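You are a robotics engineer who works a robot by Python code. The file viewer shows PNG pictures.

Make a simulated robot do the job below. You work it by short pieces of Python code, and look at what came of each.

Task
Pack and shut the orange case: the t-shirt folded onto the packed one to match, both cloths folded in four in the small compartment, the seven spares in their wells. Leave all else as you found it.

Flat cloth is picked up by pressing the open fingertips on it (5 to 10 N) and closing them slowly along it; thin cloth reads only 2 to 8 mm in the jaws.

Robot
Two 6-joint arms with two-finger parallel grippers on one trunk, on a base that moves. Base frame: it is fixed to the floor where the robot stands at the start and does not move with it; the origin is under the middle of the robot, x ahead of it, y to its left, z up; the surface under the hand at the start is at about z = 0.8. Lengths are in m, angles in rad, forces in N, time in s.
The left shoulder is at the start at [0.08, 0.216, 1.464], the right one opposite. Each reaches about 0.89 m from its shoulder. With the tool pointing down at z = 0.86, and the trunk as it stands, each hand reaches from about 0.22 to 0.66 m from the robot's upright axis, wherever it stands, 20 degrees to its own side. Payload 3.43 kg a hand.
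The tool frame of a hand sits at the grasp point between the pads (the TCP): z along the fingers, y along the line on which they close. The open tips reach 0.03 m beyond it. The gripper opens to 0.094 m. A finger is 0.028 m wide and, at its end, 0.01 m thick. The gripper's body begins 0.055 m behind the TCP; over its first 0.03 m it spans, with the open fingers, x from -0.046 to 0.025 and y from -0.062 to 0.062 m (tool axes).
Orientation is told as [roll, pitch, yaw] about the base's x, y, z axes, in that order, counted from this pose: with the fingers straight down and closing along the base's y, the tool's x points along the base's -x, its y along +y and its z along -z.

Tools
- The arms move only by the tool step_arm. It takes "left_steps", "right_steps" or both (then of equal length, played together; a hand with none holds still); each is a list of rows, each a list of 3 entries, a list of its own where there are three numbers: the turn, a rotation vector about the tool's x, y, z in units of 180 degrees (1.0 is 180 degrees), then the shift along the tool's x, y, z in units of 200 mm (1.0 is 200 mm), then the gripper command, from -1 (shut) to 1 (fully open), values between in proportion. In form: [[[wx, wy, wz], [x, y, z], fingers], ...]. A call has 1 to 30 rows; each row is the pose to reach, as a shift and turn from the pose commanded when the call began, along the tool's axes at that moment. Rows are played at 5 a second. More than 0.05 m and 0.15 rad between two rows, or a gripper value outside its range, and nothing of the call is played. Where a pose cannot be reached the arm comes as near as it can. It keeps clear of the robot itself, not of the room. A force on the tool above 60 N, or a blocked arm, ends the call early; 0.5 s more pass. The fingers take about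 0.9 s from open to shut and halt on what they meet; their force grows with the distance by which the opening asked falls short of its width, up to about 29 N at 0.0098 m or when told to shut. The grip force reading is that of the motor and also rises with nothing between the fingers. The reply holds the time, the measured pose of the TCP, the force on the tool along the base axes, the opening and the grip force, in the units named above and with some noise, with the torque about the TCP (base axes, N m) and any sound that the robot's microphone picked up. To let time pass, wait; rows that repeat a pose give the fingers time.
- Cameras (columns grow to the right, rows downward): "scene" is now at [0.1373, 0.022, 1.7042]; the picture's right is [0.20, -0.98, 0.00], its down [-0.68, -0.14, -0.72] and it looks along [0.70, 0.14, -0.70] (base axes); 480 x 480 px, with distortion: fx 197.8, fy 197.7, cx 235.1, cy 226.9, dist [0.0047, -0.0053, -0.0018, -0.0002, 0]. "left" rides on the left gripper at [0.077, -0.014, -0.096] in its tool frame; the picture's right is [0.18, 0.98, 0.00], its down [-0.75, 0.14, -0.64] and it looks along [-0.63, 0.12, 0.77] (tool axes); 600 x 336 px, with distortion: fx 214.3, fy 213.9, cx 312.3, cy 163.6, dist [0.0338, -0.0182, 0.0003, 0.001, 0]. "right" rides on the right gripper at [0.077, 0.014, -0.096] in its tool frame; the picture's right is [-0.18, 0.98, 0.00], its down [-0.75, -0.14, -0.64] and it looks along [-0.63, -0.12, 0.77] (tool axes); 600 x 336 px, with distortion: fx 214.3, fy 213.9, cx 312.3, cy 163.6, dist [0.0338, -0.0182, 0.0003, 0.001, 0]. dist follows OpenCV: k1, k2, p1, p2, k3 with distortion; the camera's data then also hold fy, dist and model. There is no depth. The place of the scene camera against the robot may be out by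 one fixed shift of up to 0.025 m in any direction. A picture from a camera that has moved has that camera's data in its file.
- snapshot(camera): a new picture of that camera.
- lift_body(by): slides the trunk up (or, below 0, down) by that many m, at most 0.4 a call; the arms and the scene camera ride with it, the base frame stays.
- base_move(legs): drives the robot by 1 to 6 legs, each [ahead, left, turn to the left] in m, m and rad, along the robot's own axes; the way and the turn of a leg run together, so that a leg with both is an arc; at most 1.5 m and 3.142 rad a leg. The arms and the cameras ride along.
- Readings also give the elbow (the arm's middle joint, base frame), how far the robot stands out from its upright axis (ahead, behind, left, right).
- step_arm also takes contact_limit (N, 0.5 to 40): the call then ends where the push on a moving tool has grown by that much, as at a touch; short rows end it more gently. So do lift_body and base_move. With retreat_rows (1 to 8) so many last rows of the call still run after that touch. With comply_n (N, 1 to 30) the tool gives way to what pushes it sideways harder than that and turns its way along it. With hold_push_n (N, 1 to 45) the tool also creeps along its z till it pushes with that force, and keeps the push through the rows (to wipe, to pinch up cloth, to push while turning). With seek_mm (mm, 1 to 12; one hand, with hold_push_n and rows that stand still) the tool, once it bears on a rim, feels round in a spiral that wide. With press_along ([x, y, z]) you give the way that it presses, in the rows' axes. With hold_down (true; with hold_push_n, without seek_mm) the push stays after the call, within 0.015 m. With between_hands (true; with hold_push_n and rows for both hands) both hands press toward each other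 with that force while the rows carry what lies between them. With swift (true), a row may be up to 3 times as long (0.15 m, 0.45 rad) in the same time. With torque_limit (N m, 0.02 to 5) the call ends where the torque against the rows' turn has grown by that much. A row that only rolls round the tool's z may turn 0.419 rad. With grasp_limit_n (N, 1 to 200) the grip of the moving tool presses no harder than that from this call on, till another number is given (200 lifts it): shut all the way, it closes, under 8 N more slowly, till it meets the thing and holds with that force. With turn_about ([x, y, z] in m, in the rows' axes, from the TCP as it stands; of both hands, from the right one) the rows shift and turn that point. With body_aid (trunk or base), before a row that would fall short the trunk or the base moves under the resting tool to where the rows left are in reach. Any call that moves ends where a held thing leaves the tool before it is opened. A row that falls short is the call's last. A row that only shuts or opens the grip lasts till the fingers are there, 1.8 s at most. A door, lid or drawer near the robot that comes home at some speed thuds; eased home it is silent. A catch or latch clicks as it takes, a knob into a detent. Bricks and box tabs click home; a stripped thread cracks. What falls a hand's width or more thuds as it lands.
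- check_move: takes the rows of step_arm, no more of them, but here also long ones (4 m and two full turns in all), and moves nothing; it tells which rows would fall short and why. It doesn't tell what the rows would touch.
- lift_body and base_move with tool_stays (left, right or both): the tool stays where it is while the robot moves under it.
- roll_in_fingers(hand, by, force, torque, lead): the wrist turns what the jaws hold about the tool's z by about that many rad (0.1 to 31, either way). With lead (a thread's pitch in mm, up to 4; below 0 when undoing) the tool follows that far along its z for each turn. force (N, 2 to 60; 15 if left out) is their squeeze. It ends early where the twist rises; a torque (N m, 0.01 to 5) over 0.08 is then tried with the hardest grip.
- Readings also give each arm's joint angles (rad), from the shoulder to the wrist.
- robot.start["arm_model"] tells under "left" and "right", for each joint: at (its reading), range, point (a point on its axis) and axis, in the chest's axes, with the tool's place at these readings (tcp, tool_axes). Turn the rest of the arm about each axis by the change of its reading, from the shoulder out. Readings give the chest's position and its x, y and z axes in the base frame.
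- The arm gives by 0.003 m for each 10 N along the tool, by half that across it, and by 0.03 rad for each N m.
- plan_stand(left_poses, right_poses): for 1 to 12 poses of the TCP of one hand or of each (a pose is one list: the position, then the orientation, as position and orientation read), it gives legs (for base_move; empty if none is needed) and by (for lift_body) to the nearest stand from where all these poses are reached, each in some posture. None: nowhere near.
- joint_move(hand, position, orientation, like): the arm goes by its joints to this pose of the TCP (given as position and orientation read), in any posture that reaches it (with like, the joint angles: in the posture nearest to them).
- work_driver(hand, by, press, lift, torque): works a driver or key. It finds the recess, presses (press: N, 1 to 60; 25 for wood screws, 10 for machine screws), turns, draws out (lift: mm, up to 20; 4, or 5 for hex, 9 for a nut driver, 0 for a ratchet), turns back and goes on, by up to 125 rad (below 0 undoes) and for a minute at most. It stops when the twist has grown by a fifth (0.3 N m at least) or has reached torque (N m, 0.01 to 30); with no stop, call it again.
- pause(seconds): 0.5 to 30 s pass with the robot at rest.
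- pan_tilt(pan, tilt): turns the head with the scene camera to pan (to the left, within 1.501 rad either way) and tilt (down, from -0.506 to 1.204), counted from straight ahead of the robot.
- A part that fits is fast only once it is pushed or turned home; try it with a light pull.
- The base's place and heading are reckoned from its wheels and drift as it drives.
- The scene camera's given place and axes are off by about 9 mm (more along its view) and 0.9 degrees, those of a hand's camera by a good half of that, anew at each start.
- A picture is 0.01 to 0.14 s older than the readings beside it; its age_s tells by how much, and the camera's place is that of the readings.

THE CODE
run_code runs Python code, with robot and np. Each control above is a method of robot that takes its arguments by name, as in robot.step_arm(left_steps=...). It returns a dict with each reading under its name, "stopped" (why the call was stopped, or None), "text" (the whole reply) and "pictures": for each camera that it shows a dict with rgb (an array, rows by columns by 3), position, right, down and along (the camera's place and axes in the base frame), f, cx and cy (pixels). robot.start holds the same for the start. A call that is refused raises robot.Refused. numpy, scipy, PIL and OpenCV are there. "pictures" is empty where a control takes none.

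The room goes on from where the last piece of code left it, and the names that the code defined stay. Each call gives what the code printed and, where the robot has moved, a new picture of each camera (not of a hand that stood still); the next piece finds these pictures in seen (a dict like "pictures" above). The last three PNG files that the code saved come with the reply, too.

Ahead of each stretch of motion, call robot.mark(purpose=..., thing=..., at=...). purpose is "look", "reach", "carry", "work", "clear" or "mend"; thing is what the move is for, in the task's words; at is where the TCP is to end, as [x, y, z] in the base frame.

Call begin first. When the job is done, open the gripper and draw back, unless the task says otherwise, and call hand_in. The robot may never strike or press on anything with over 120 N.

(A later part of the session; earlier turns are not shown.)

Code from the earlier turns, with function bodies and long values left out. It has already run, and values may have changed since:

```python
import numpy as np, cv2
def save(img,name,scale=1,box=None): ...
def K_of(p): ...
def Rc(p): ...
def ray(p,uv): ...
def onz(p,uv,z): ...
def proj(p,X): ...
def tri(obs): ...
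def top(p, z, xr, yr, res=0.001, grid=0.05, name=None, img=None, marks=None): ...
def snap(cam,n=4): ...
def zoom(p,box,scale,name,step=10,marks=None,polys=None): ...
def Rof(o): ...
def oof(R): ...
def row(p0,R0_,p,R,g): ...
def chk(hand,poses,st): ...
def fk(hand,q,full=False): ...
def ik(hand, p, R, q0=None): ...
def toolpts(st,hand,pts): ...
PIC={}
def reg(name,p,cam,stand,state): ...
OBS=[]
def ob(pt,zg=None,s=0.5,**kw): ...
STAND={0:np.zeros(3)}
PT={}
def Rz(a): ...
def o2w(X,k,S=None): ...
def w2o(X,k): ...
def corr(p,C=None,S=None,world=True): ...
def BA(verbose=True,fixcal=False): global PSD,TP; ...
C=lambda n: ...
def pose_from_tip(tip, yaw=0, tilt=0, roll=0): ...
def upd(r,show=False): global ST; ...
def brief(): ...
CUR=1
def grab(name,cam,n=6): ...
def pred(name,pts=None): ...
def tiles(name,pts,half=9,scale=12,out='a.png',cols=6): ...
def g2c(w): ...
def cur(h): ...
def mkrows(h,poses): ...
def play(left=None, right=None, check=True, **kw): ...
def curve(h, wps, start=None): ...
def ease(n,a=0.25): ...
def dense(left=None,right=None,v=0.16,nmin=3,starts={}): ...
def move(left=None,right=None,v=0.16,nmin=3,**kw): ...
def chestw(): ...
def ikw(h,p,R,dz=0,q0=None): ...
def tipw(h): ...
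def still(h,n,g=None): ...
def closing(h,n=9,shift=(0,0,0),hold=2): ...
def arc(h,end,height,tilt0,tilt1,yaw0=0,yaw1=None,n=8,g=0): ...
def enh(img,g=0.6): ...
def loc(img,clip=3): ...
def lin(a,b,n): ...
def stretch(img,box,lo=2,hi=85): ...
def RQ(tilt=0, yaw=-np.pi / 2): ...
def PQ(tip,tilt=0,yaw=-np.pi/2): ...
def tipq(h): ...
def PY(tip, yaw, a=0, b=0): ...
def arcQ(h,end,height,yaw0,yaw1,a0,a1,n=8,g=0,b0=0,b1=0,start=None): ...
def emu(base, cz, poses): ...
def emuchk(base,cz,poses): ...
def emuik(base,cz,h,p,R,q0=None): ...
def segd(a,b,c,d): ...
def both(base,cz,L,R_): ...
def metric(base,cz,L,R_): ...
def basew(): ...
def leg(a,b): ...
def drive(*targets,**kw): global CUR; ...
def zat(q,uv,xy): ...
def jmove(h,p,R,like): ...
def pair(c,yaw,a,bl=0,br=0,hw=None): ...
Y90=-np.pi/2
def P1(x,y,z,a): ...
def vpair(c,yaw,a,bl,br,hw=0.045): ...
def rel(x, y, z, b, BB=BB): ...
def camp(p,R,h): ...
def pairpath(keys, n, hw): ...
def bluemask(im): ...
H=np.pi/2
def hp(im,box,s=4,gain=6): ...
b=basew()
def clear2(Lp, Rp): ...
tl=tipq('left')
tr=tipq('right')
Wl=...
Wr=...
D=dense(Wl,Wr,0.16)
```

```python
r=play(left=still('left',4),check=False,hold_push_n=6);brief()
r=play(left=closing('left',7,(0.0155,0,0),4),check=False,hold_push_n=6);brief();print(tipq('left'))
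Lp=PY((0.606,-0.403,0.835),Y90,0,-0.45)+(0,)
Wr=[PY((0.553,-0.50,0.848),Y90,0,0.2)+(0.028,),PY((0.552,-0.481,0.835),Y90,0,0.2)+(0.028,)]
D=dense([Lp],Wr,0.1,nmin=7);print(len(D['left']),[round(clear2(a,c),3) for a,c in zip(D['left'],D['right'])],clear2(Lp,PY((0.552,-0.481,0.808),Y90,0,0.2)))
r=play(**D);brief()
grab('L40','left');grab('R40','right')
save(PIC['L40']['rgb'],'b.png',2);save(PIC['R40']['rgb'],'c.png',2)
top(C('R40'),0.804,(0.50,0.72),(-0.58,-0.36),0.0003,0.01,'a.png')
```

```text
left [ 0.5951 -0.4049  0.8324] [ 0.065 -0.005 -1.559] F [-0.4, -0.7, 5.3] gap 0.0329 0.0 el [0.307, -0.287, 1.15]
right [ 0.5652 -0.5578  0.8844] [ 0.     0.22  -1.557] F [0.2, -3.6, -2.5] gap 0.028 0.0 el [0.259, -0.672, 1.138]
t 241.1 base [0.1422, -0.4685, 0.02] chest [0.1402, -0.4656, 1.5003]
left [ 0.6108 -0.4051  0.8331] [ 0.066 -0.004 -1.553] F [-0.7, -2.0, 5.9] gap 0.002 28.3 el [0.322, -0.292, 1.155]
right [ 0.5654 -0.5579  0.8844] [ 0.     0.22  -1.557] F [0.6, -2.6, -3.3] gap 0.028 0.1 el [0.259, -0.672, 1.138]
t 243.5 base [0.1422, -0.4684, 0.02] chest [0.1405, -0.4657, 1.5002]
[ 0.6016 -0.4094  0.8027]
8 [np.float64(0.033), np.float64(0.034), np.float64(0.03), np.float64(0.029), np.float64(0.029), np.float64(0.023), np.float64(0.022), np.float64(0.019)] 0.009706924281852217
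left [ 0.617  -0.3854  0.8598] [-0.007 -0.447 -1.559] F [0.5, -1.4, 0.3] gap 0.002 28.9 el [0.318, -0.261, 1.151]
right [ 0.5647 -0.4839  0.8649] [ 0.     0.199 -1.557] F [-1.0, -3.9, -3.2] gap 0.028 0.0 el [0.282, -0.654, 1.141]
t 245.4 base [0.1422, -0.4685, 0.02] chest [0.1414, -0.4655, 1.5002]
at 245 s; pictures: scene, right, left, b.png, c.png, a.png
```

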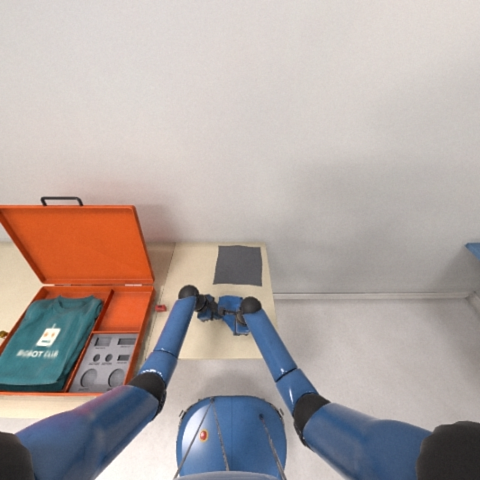

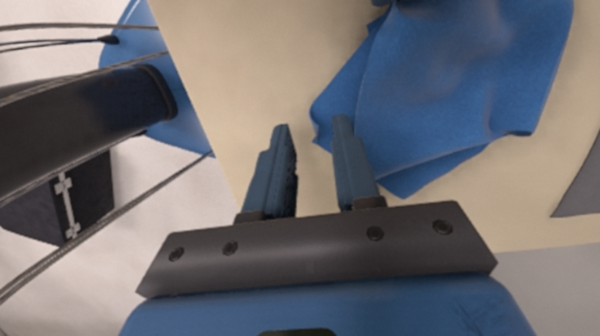

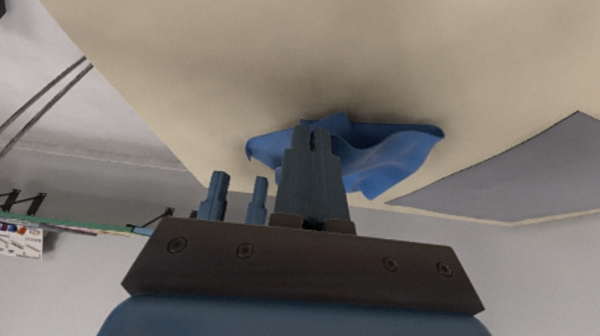

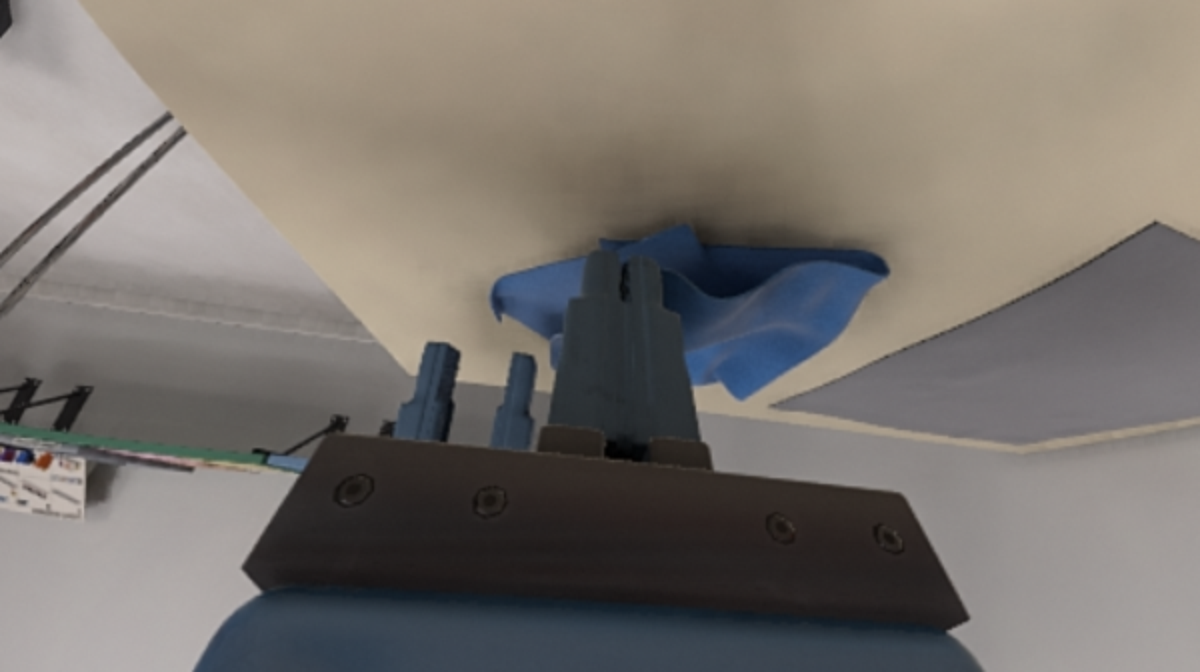

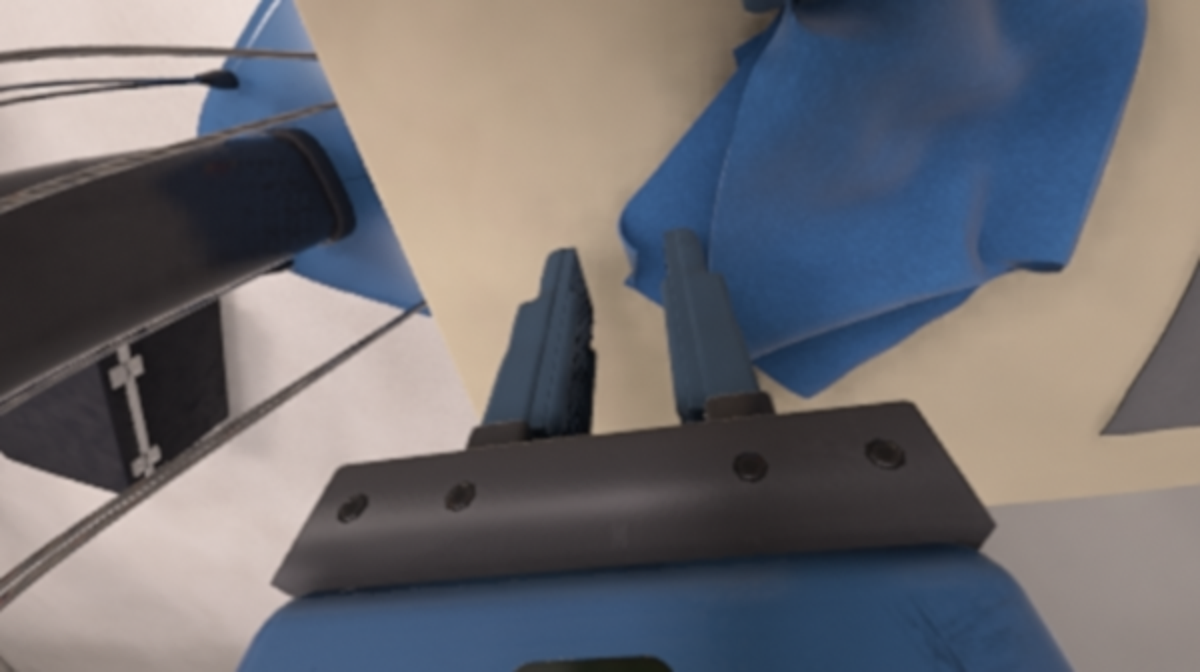

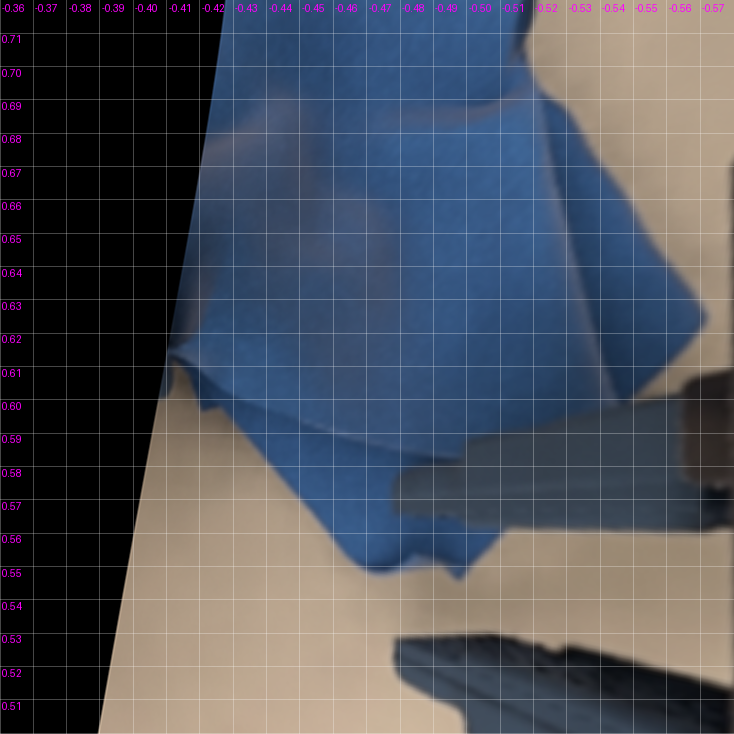

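```python
Lp=PY((0.606,-0.40,0.835),Y90,0,-0.62)+(0,)
Rp=PY((0.552,-0.482,0.8075),Y90,-0.05,0.26)+(0.028,)
D=dense([Lp],[Rp],0.05,nmin=5);print([round(clear2(a,c),3) for a,c in zip(D['left'],D['right'])])
r=play(**D);brief();print(tipq('right'))
r=play(right=closing('right',6,(0.007,0,0),4),check=False);brief()
grab('L41','left');grab('R41','right')
save(PIC['L41']['rgb'],'b.png',4,(200,70,460,220));save(PIC['R41']['rgb'],'c.png',4,(200,40,460,190))
```

```text
[np.float64(0.022), np.float64(0.026), np.float64(0.028), np.float64(0.031), np.float64(0.033), np.float64(0.034)]
left [ 0.6169 -0.3774  0.8605] [ 0.003 -0.623 -1.562] F [1.4, -1.4, -0.6] gap 0.002 28.7 el [0.32, -0.251, 1.151]
right [ 0.5624 -0.4864  0.8372] [ 0.054  0.265 -1.543] F [-0.2, -2.1, -3.5] gap 0.028 0.1 el [0.274, -0.659, 1.14]
t 247.0 base [0.1422, -0.4685, 0.02] chest [0.1415, -0.4657, 1.5002]
[ 0.5518 -0.4821  0.8078]
left [ 0.6167 -0.3773  0.8602] [ 0.003 -0.623 -1.564] F [1.1, -2.1, 0.8] gap 0.002 29.3 el [0.32, -0.251, 1.151]
right [ 0.5688 -0.4861  0.8373] [ 0.054  0.265 -1.543] F [-1.5, -3.2, -3.9] gap 0.002 6.9 el [0.281, -0.656, 1.141]
t 249.1 base [0.1422, -0.4685, 0.02] chest [0.1412, -0.4656, 1.5002]
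at 249 s; pictures: scene, right, left, b.png, c.png
```

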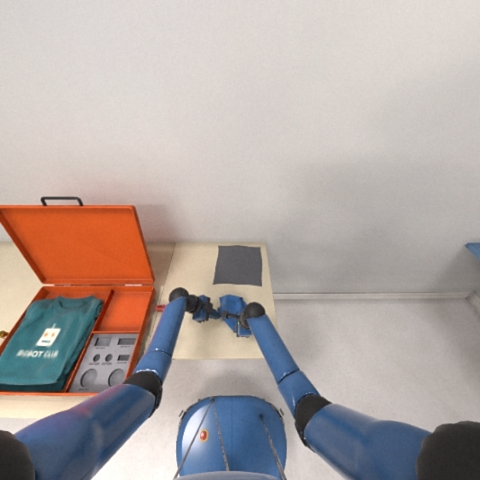

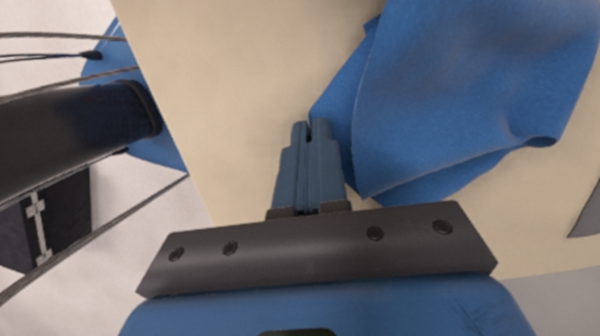

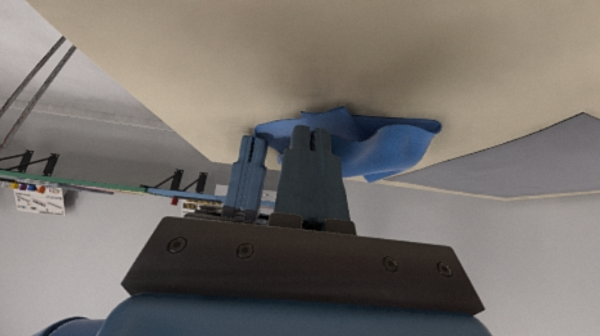

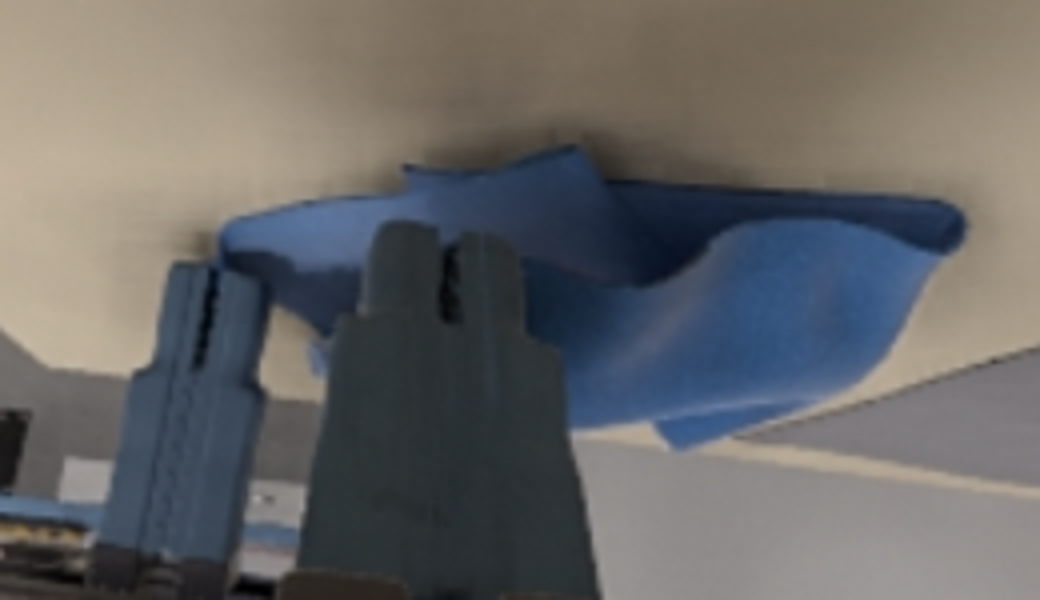

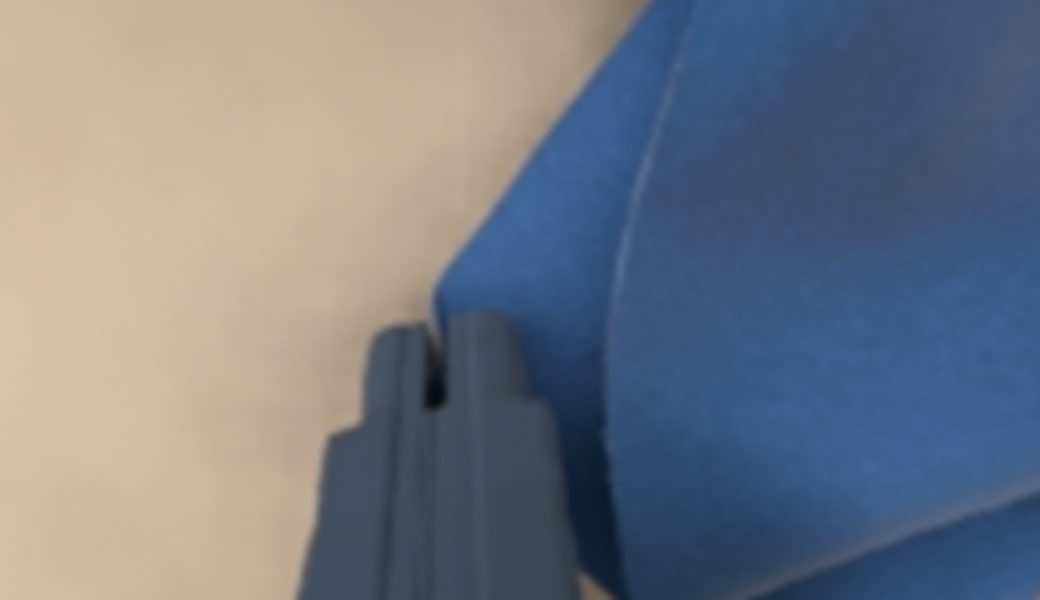

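```python
Wl=[PY((0.60,-0.388,0.91),Y90,-0.1,-0.45)+(0,),PY((0.565,-0.37,1.0),Y90,-0.25,-0.25)+(0,),PY((0.535,-0.356,1.06),Y90,-0.3,-0.1)+(0,),PY((0.52,-0.35,1.09),Y90,-0.32,-0.05)+(0,)]
Wr=[PY((0.545,-0.495,0.87),-1.35,-0.1,0.2)+(0,),PY((0.515,-0.525,0.95),-0.55,-0.15,-0.1)+(0,),PY((0.505,-0.55,1.02),0.45,0.1,-0.38)+(0,),PY((0.52,-0.578,1.09),H,0.32,-0.5)+(0,)]
D=dense(Wl,Wr,0.14);print(len(D['left']),min(clear2(a,c) for a,c in zip(D['left'],D['right'])))
print([(round(float(np.linalg.norm((a[0]+0.0305*a[1][:,2])-(c[0]+0.0305*c[1][:,2]))),3),round(a[0][2]-c[0][2],3)) for a,c in list(zip(D['left'],D['right']))[::3]])
r=play(**D);brief();print(tipq('left'),tipq('right'))
grab('L42','left');grab('R42','right');grab('S42','scene')
save(PIC['L42']['rgb'],'b.png',2);save(PIC['R42']['rgb'],'c.png',2)
save(PIC['S42']['rgb'],'a.png',4,(120,220,340,420))
```

```text
39 0.038311985199414166
[(0.1, np.float64(0.018)), (0.109, np.float64(-0.009)), (0.128, np.float64(-0.028)), (0.147, np.float64(-0.033)), (0.162, np.float64(-0.032)), (0.172, np.float64(-0.03)), (0.18, np.float64(-0.026)), (0.186, np.float64(-0.02)), (0.193, np.float64(-0.015)), (0.201, np.float64(-0.01)), (0.211, np.float64(-0.005)), (0.22, np.float64(-0.0)), (0.226, np.float64(0.003))]
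left [ 0.5201 -0.3451  1.1189] [ 0.326 -0.045 -1.578] F [0.0, -1.1, -0.7] gap 0.002 28.8 el [0.204, -0.244, 1.136]
right [ 0.5248 -0.5895  1.1153] [-0.353 -0.477  1.751] F [1.1, 2.6, 1.8] gap 0.002 6.2 el [0.188, -0.678, 1.138]
t 258.1 base [0.1422, -0.4685, 0.02] chest [0.1413, -0.4656, 1.5002]
[ 0.5194 -0.3498  1.09  ] [ 0.5197 -0.578   1.0899]
at 259 s; pictures: scene, right, left, b.png, c.png, a.png
```

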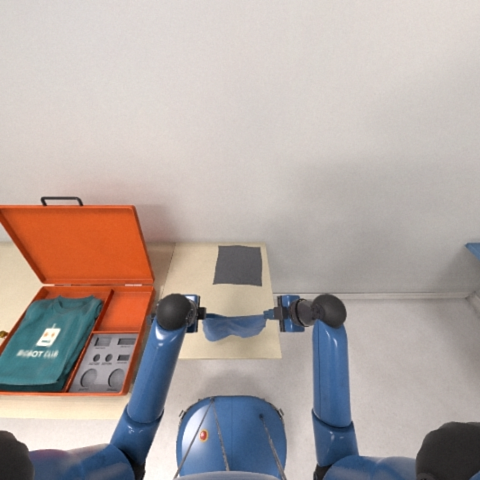

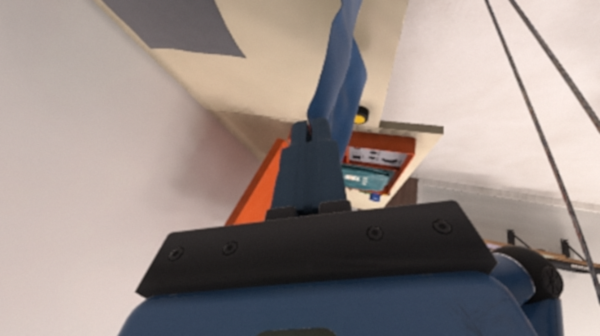

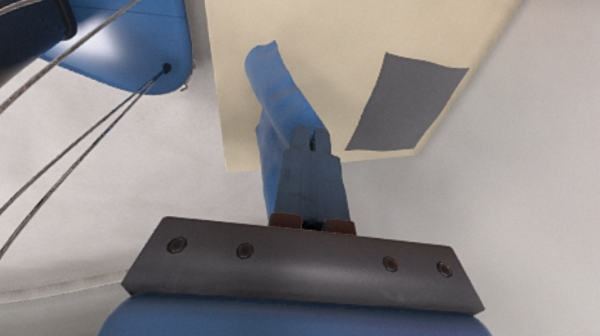

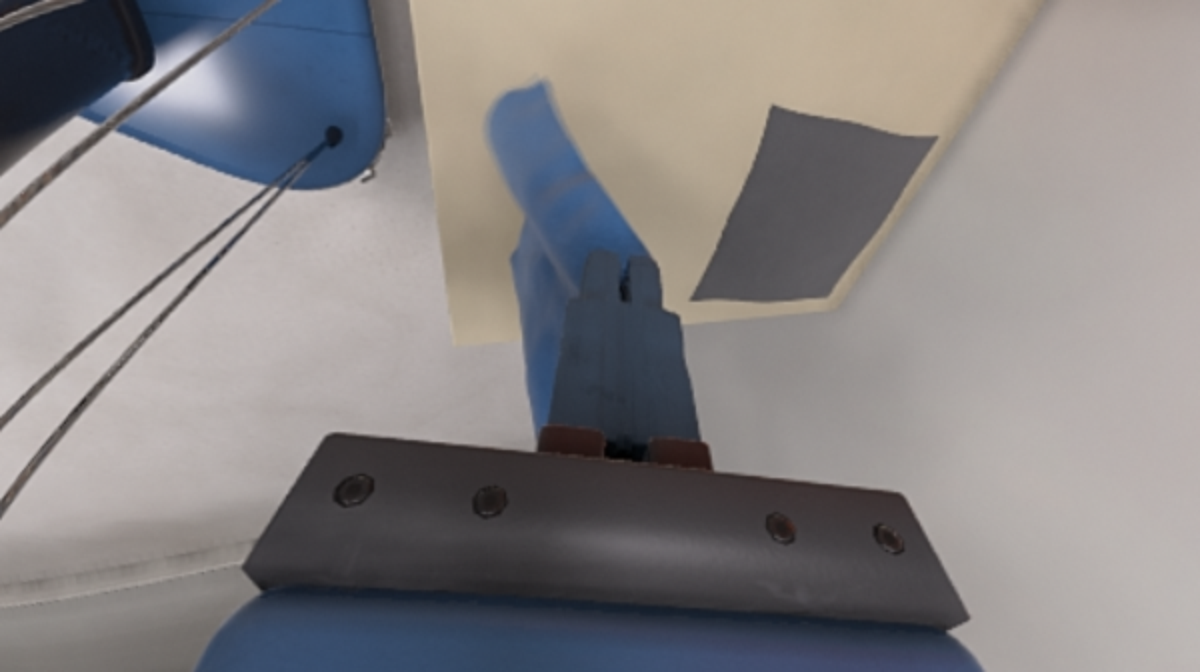

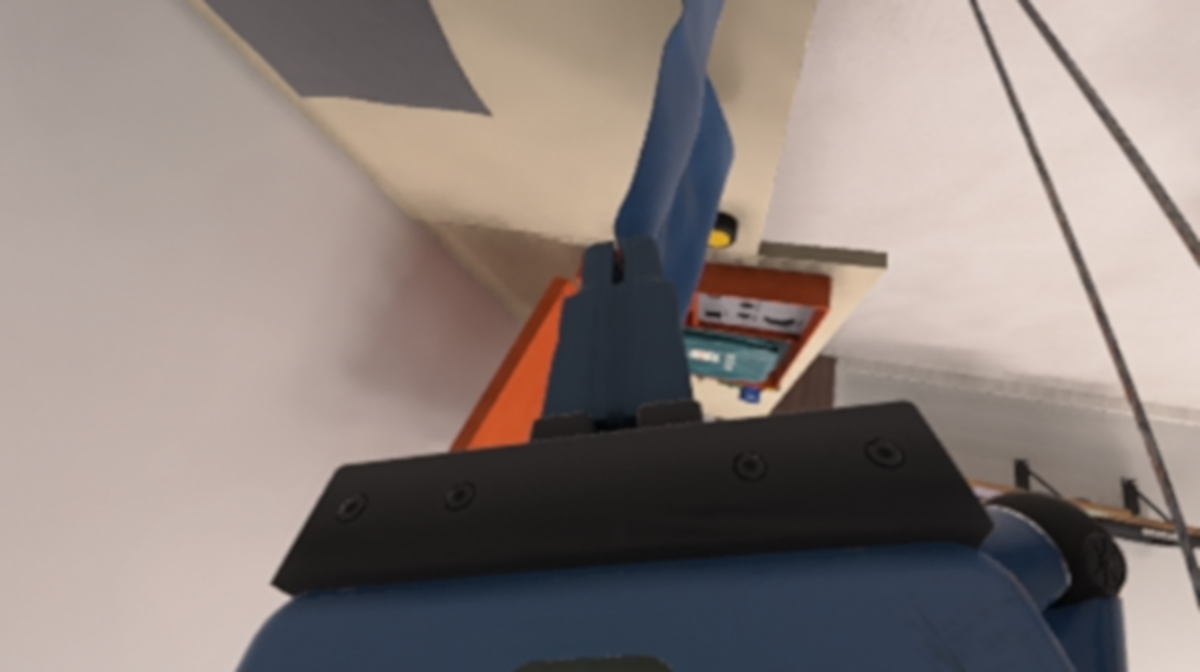

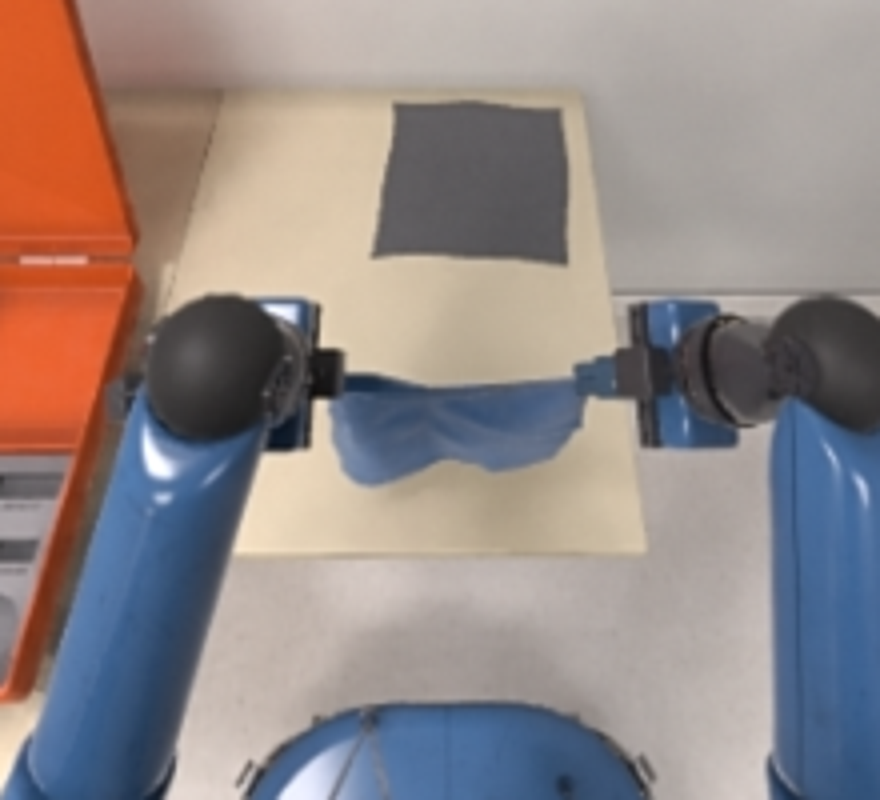

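```python
def sym(x,z,t,yl_,yr_,bl,br,g=0,dx=0):
    return PY((x+dx,yl_,z),Y90,-t,bl)+(g,),PY((x-dx,yr_,z),H,t,br)+(g,)
def symmove(K,v,nmin=3,**kw):
    W=[sym(*k) for k in K];return move(left=[w[0] for w in W],right=[w[1] for w in W],v=v,nmin=nmin,**kw)
A_=(-0.35,-0.58,-0.05,-0.5)
K=[(0.425,1.02,0.25)+A_,(0.415,0.91,0.1)+A_,(0.48,0.875,-0.08)+A_,(0.60,0.872,-0.12)+A_,(0.69,0.878,-0.03)+A_]
for k in K: w=sym(*k);print(np.round(metric(basew(),1.5,w[0][:2],w[1][:2]),3))
r=symmove(K,0.13);brief();print(tipq('left'),tipq('right'))
grab('L43','left');grab('R43','right');grab('S43','scene')
save(PIC['L43']['rgb'],'b.png',2);save(PIC['R43']['rgb'],'c.png',2)
top(C('S43'),0.802,(0.44,0.80),(-0.66,-0.28),0.0004,0.02,'a.png')
```

```text
[0.    0.246 2.382 1.726]
[0.    0.246 2.021 1.54 ]
[0.    0.246 1.694 1.665]
[0.    0.246 1.274 1.642]
[0.    0.246 0.954 1.476]
left [ 0.7025 -0.3436  0.9083] [-0.03  -0.052 -1.56 ] F [-0.3, -2.7, 0.4] gap 0.002 28.8 el [0.402, -0.28, 1.189]
right [ 0.7049 -0.5897  0.9056] [ 0.035 -0.499  1.565] F [0.5, 2.8, 2.8] gap 0.002 5.4 el [0.407, -0.683, 1.184]
t 264.3 base [0.1422, -0.4685, 0.02] chest [0.1415, -0.4657, 1.5002]
[ 0.6911 -0.3505  0.8779] [ 0.6908 -0.5804  0.8788]
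at 264 s; pictures: scene, right, left, b.png, c.png, a.png
```

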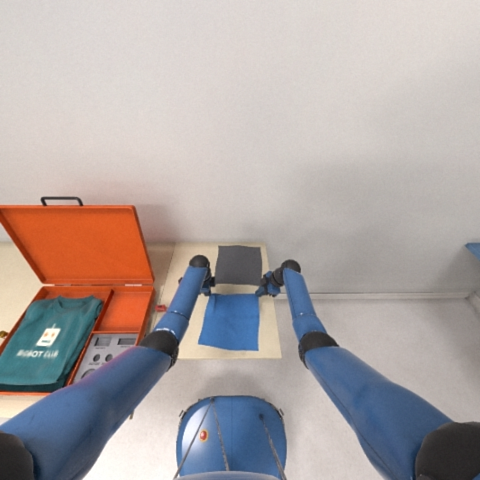

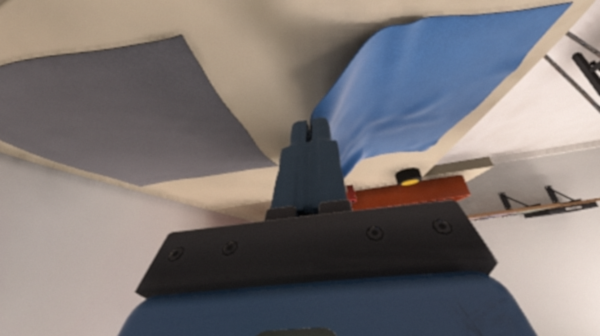

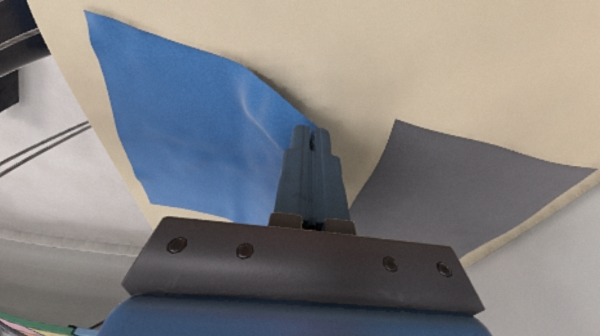

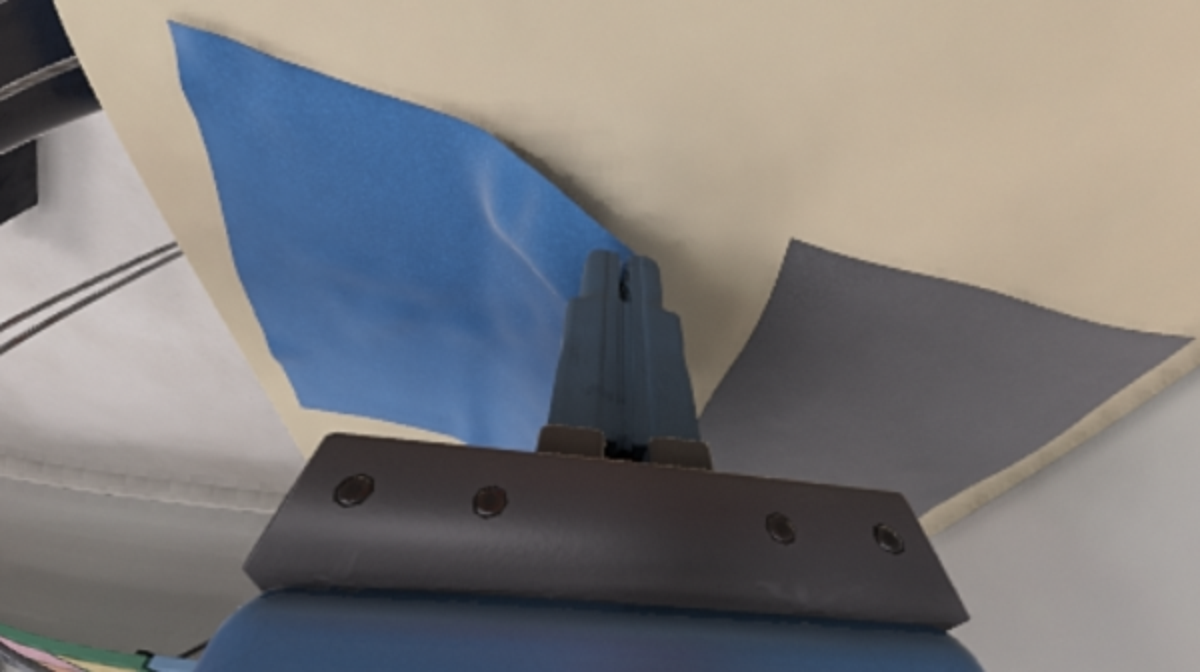

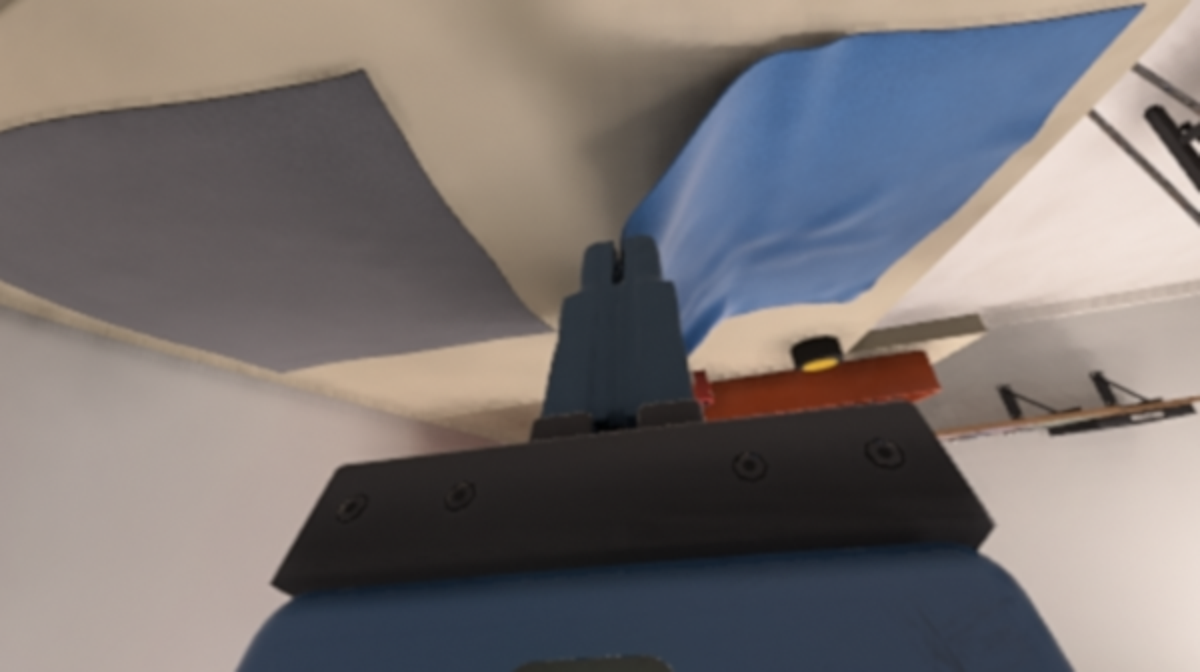

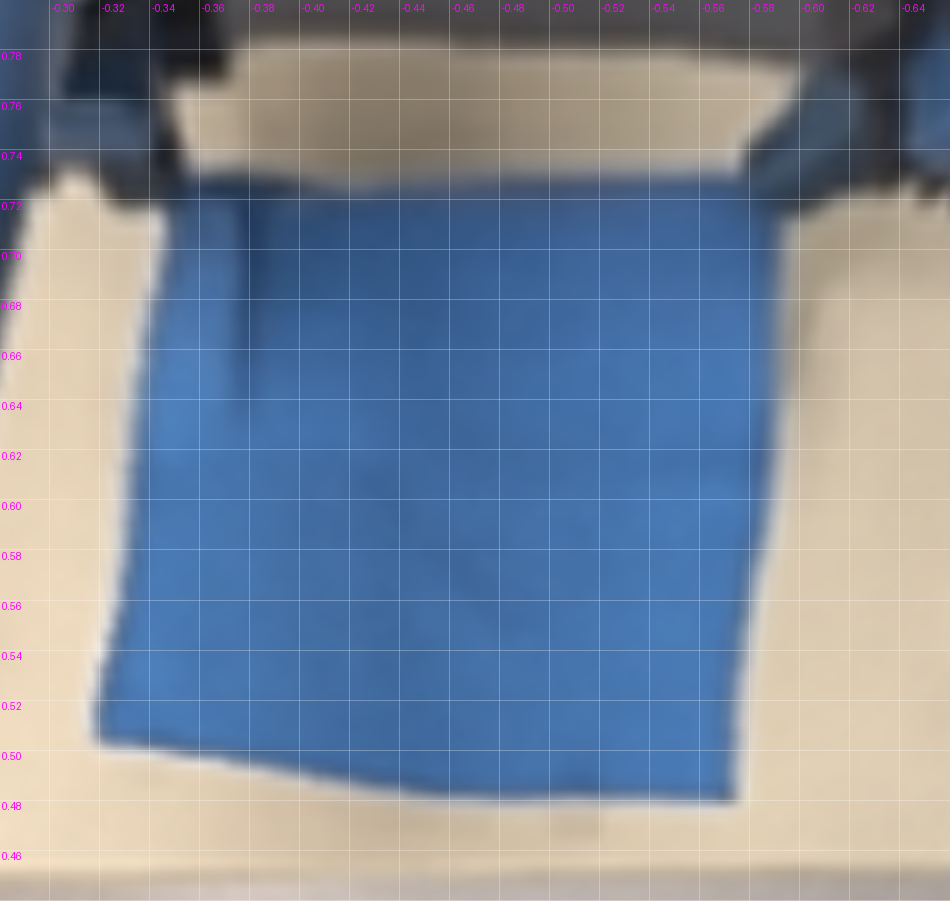

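```python
cl=onz(C('L43'),(84,10),0.802);cr=onz(C('R43'),(572.5,2),0.802);print(cl,cr,onz(C('L43'),(150,203),0.802))
Wl=[PY((0.655,-0.346,0.893),Y90-0.03,-0.05,-0.08)+(0,),PY((0.60,-0.341,0.88),Y90-0.06,-0.25,-0.1)+(0,),PY((0.565,-0.337,0.85),Y90-0.08,-0.45,-0.1)+(0,),PY((0.548,-0.336,0.827),Y90-0.09,-0.6,-0.1)+(0,)]
Wr=[PY((0.645,-0.579,0.908),H-0.03,0.05,-0.5)+(0,),PY((0.572,-0.574,0.895),H-0.06,0.25,-0.5)+(0,),PY((0.528,-0.569,0.857),H-0.08,0.45,-0.5)+(0,),PY((0.508,-0.567,0.829),H-0.09,0.6,-0.5)+(0,)]
D=dense(Wl,Wr,0.11)
print([round(float(np.linalg.norm((a[0]+0.0305*a[1][:,2])-(c[0]+0.0305*c[1][:,2]))),3) for a,c in zip(D['left'],D['right'])])
p,R=Wr[-1][:2];print('cam z',camp(p,R,'right'),(p+R@[0.025,0.062,-0.055]))
r=play(**D);brief();print(tipq('left'),tipq('right'))
grab('L44','left');grab('R44','right');grab('S44','scene')
save(PIC['L44']['rgb'],'b.png',2);save(PIC['R44']['rgb'],'c.png',2)
top(C('S44'),0.804,(0.44,0.70),(-0.66,-0.28),0.0004,0.02,'a.png')
```

```text
[ 0.5027 -0.3172  0.802 ] [ 0.4791 -0.5747  0.802 ] [ 0.4782 -0.5714  0.802 ]
[0.231, 0.232, 0.233, 0.235, 0.235, 0.235, 0.236, 0.236, 0.235, 0.235, 0.235, 0.235, 0.234]
cam z [ 0.4433 -0.6899  0.8823] [ 0.4159 -0.6219  0.846 ]
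left [ 0.5404 -0.3289  0.8519] [ 0.599 -0.078 -1.705] F [0.0, -3.1, -0.1] gap 0.002 29.0 el [0.141, -0.2301, 1.1439]
right [ 0.5043 -0.5779  0.8504] [-0.667 -0.405  1.792] F [2.7, 2.0, 2.2] gap 0.002 5.8 el [0.115, -0.687, 1.153]
t 267.5 base [0.1422, -0.4685, 0.02] chest [0.1411, -0.4657, 1.5002]
[ 0.5468 -0.3368  0.8268] [ 0.5076 -0.5677  0.8284]
at 268 s; pictures: scene, right, left, b.png, c.png, a.png
```

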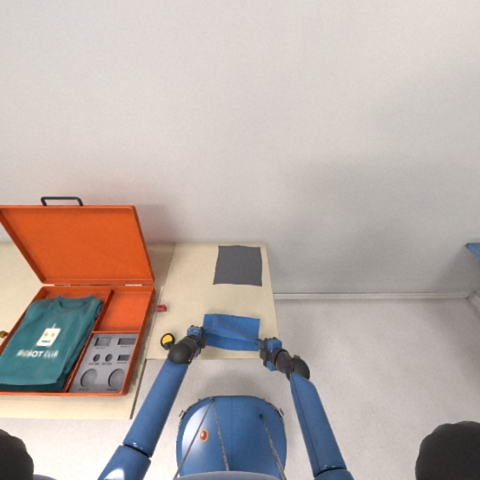

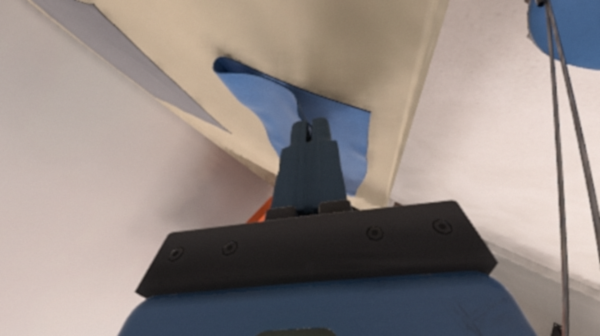

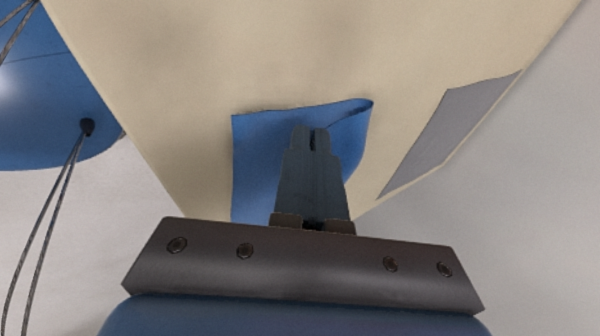

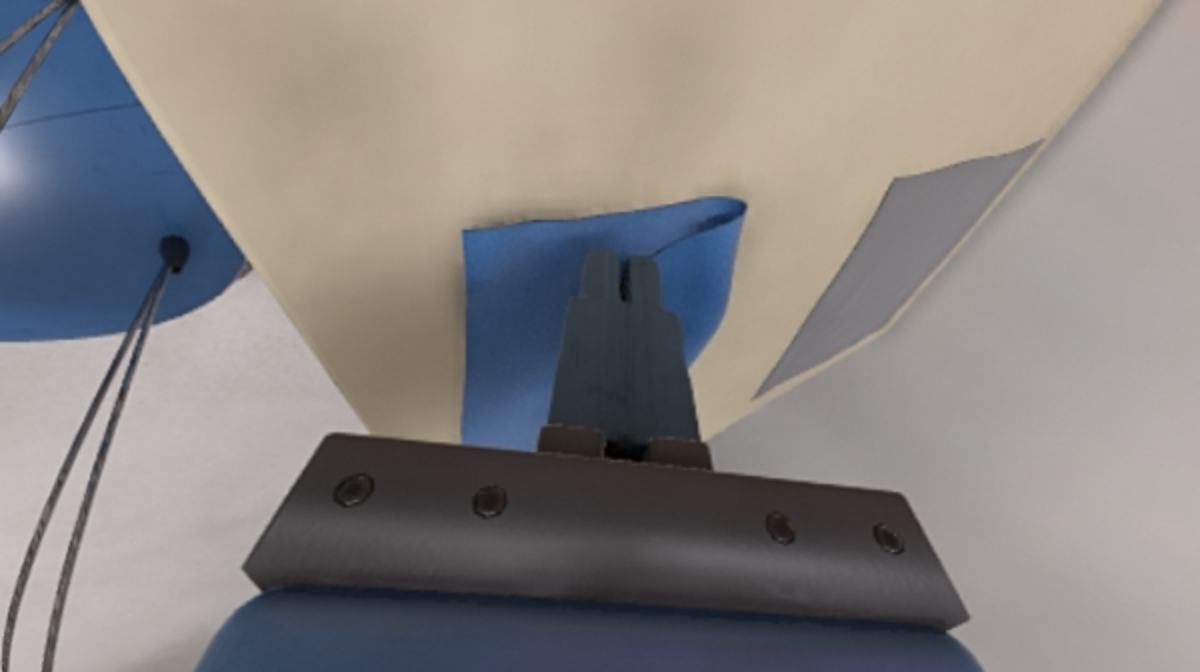

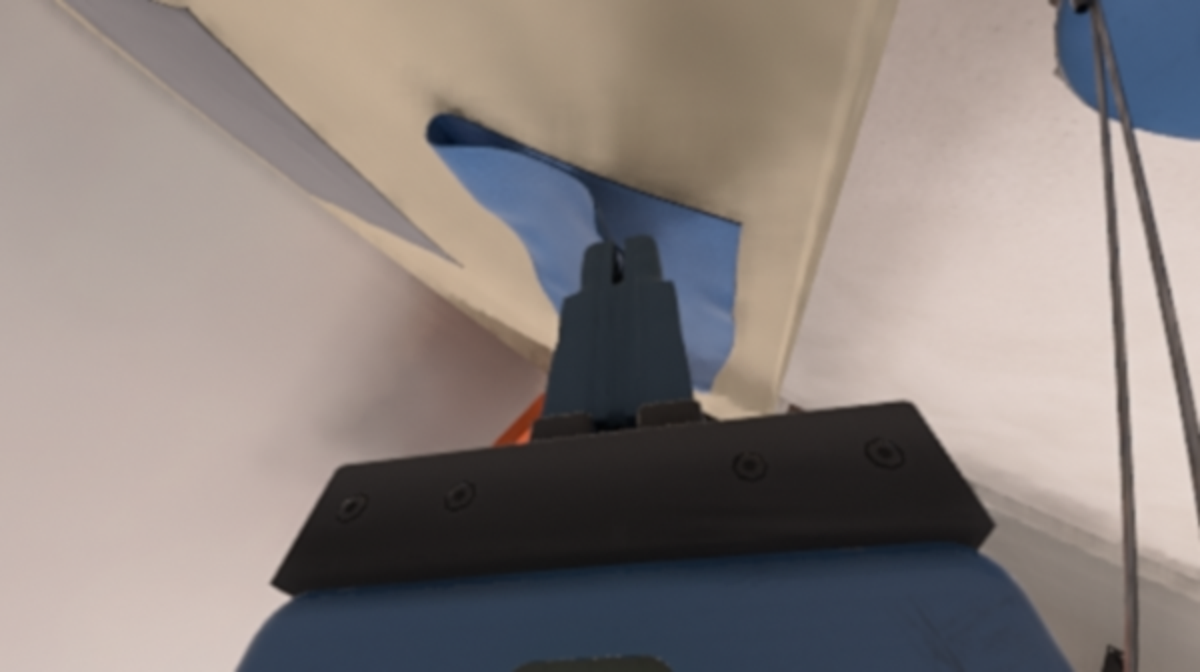

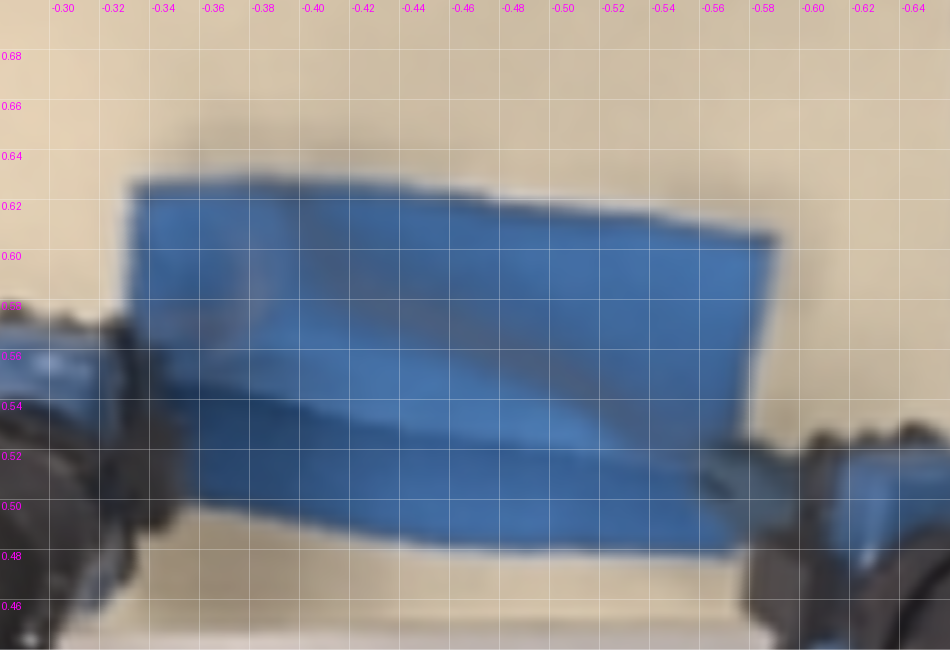

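```python
yL,yR=Y90-0.09,H-0.09
r=move(left=[PY((0.540,-0.3355,0.814),yL,-0.6,-0.1)+(0,),PY((0.532,-0.335,0.814),yL,-0.55,-0.1)+(0.016,)],right=[PY((0.497,-0.568,0.818),yR,0.6,-0.45)+(0,),PY((0.489,-0.568,0.819),yR,0.55,-0.42)+(0.016,)],v=0.03,nmin=6);brief()
Wl=[PY((0.515,-0.333,0.812),yL,-0.35,-0.05)+(0.018,),PY((0.487,-0.331,0.811),yL,-0.25,0)+(0.018,),PY((0.478,-0.331,0.84),yL,-0.15,0)+(0.025,),PY((0.50,-0.325,0.885),yL-0.2,-0.05,0)+(0.035,)]
Wr=[PY((0.478,-0.567,0.815),yR,0.35,-0.3)+(0.018,),PY((0.46,-0.566,0.813),yR,0.25,-0.2)+(0.018,),PY((0.452,-0.56,0.84),yR,0.15,-0.15)+(0.025,),PY((0.46,-0.53,0.885),yR-0.3,0.05,-0.1)+(0.035,)]
r=move(left=Wl,right=Wr,v=0.07);brief()
grab('L45','left');grab('R45','right');grab('S45','scene')
save(PIC['L45']['rgb'],'b.png',2);save(PIC['R45']['rgb'],'c.png',2)
top(C('S45'),0.804,(0.44,0.70),(-0.66,-0.28),0.0004,0.02,'a.png')
```

```text
left [ 0.5265 -0.3265  0.8398] [ 0.559 -0.089 -1.702] F [-0.2, -3.0, -1.0] gap 0.0162 0.1 el [0.137, -0.23, 1.1451]
right [ 0.4867 -0.5761  0.8422] [-0.588 -0.358  1.724] F [2.8, 2.3, 1.7] gap 0.0161 0.0 el [0.107, -0.7, 1.157]
t 269.4 base [0.1422, -0.4685, 0.02] chest [0.141, -0.4656, 1.5002]
left [ 0.5097 -0.3218  0.9153] [ 0.049 -0.004 -1.847] F [0.0, -1.6, -1.1] gap 0.0332 0.1 el [0.19, -0.242, 1.137]
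right [ 0.4707 -0.5292  0.9156] [-0.057 -0.094  1.199] F [-0.4, 1.0, 1.0] gap 0.0347 0.1 el [0.179, -0.708, 1.14]
t 273.6 base [0.1422, -0.4685, 0.02] chest [0.1415, -0.4655, 1.5002]
at 274 s; pictures: scene, right, left, b.png, c.png, a.png
```

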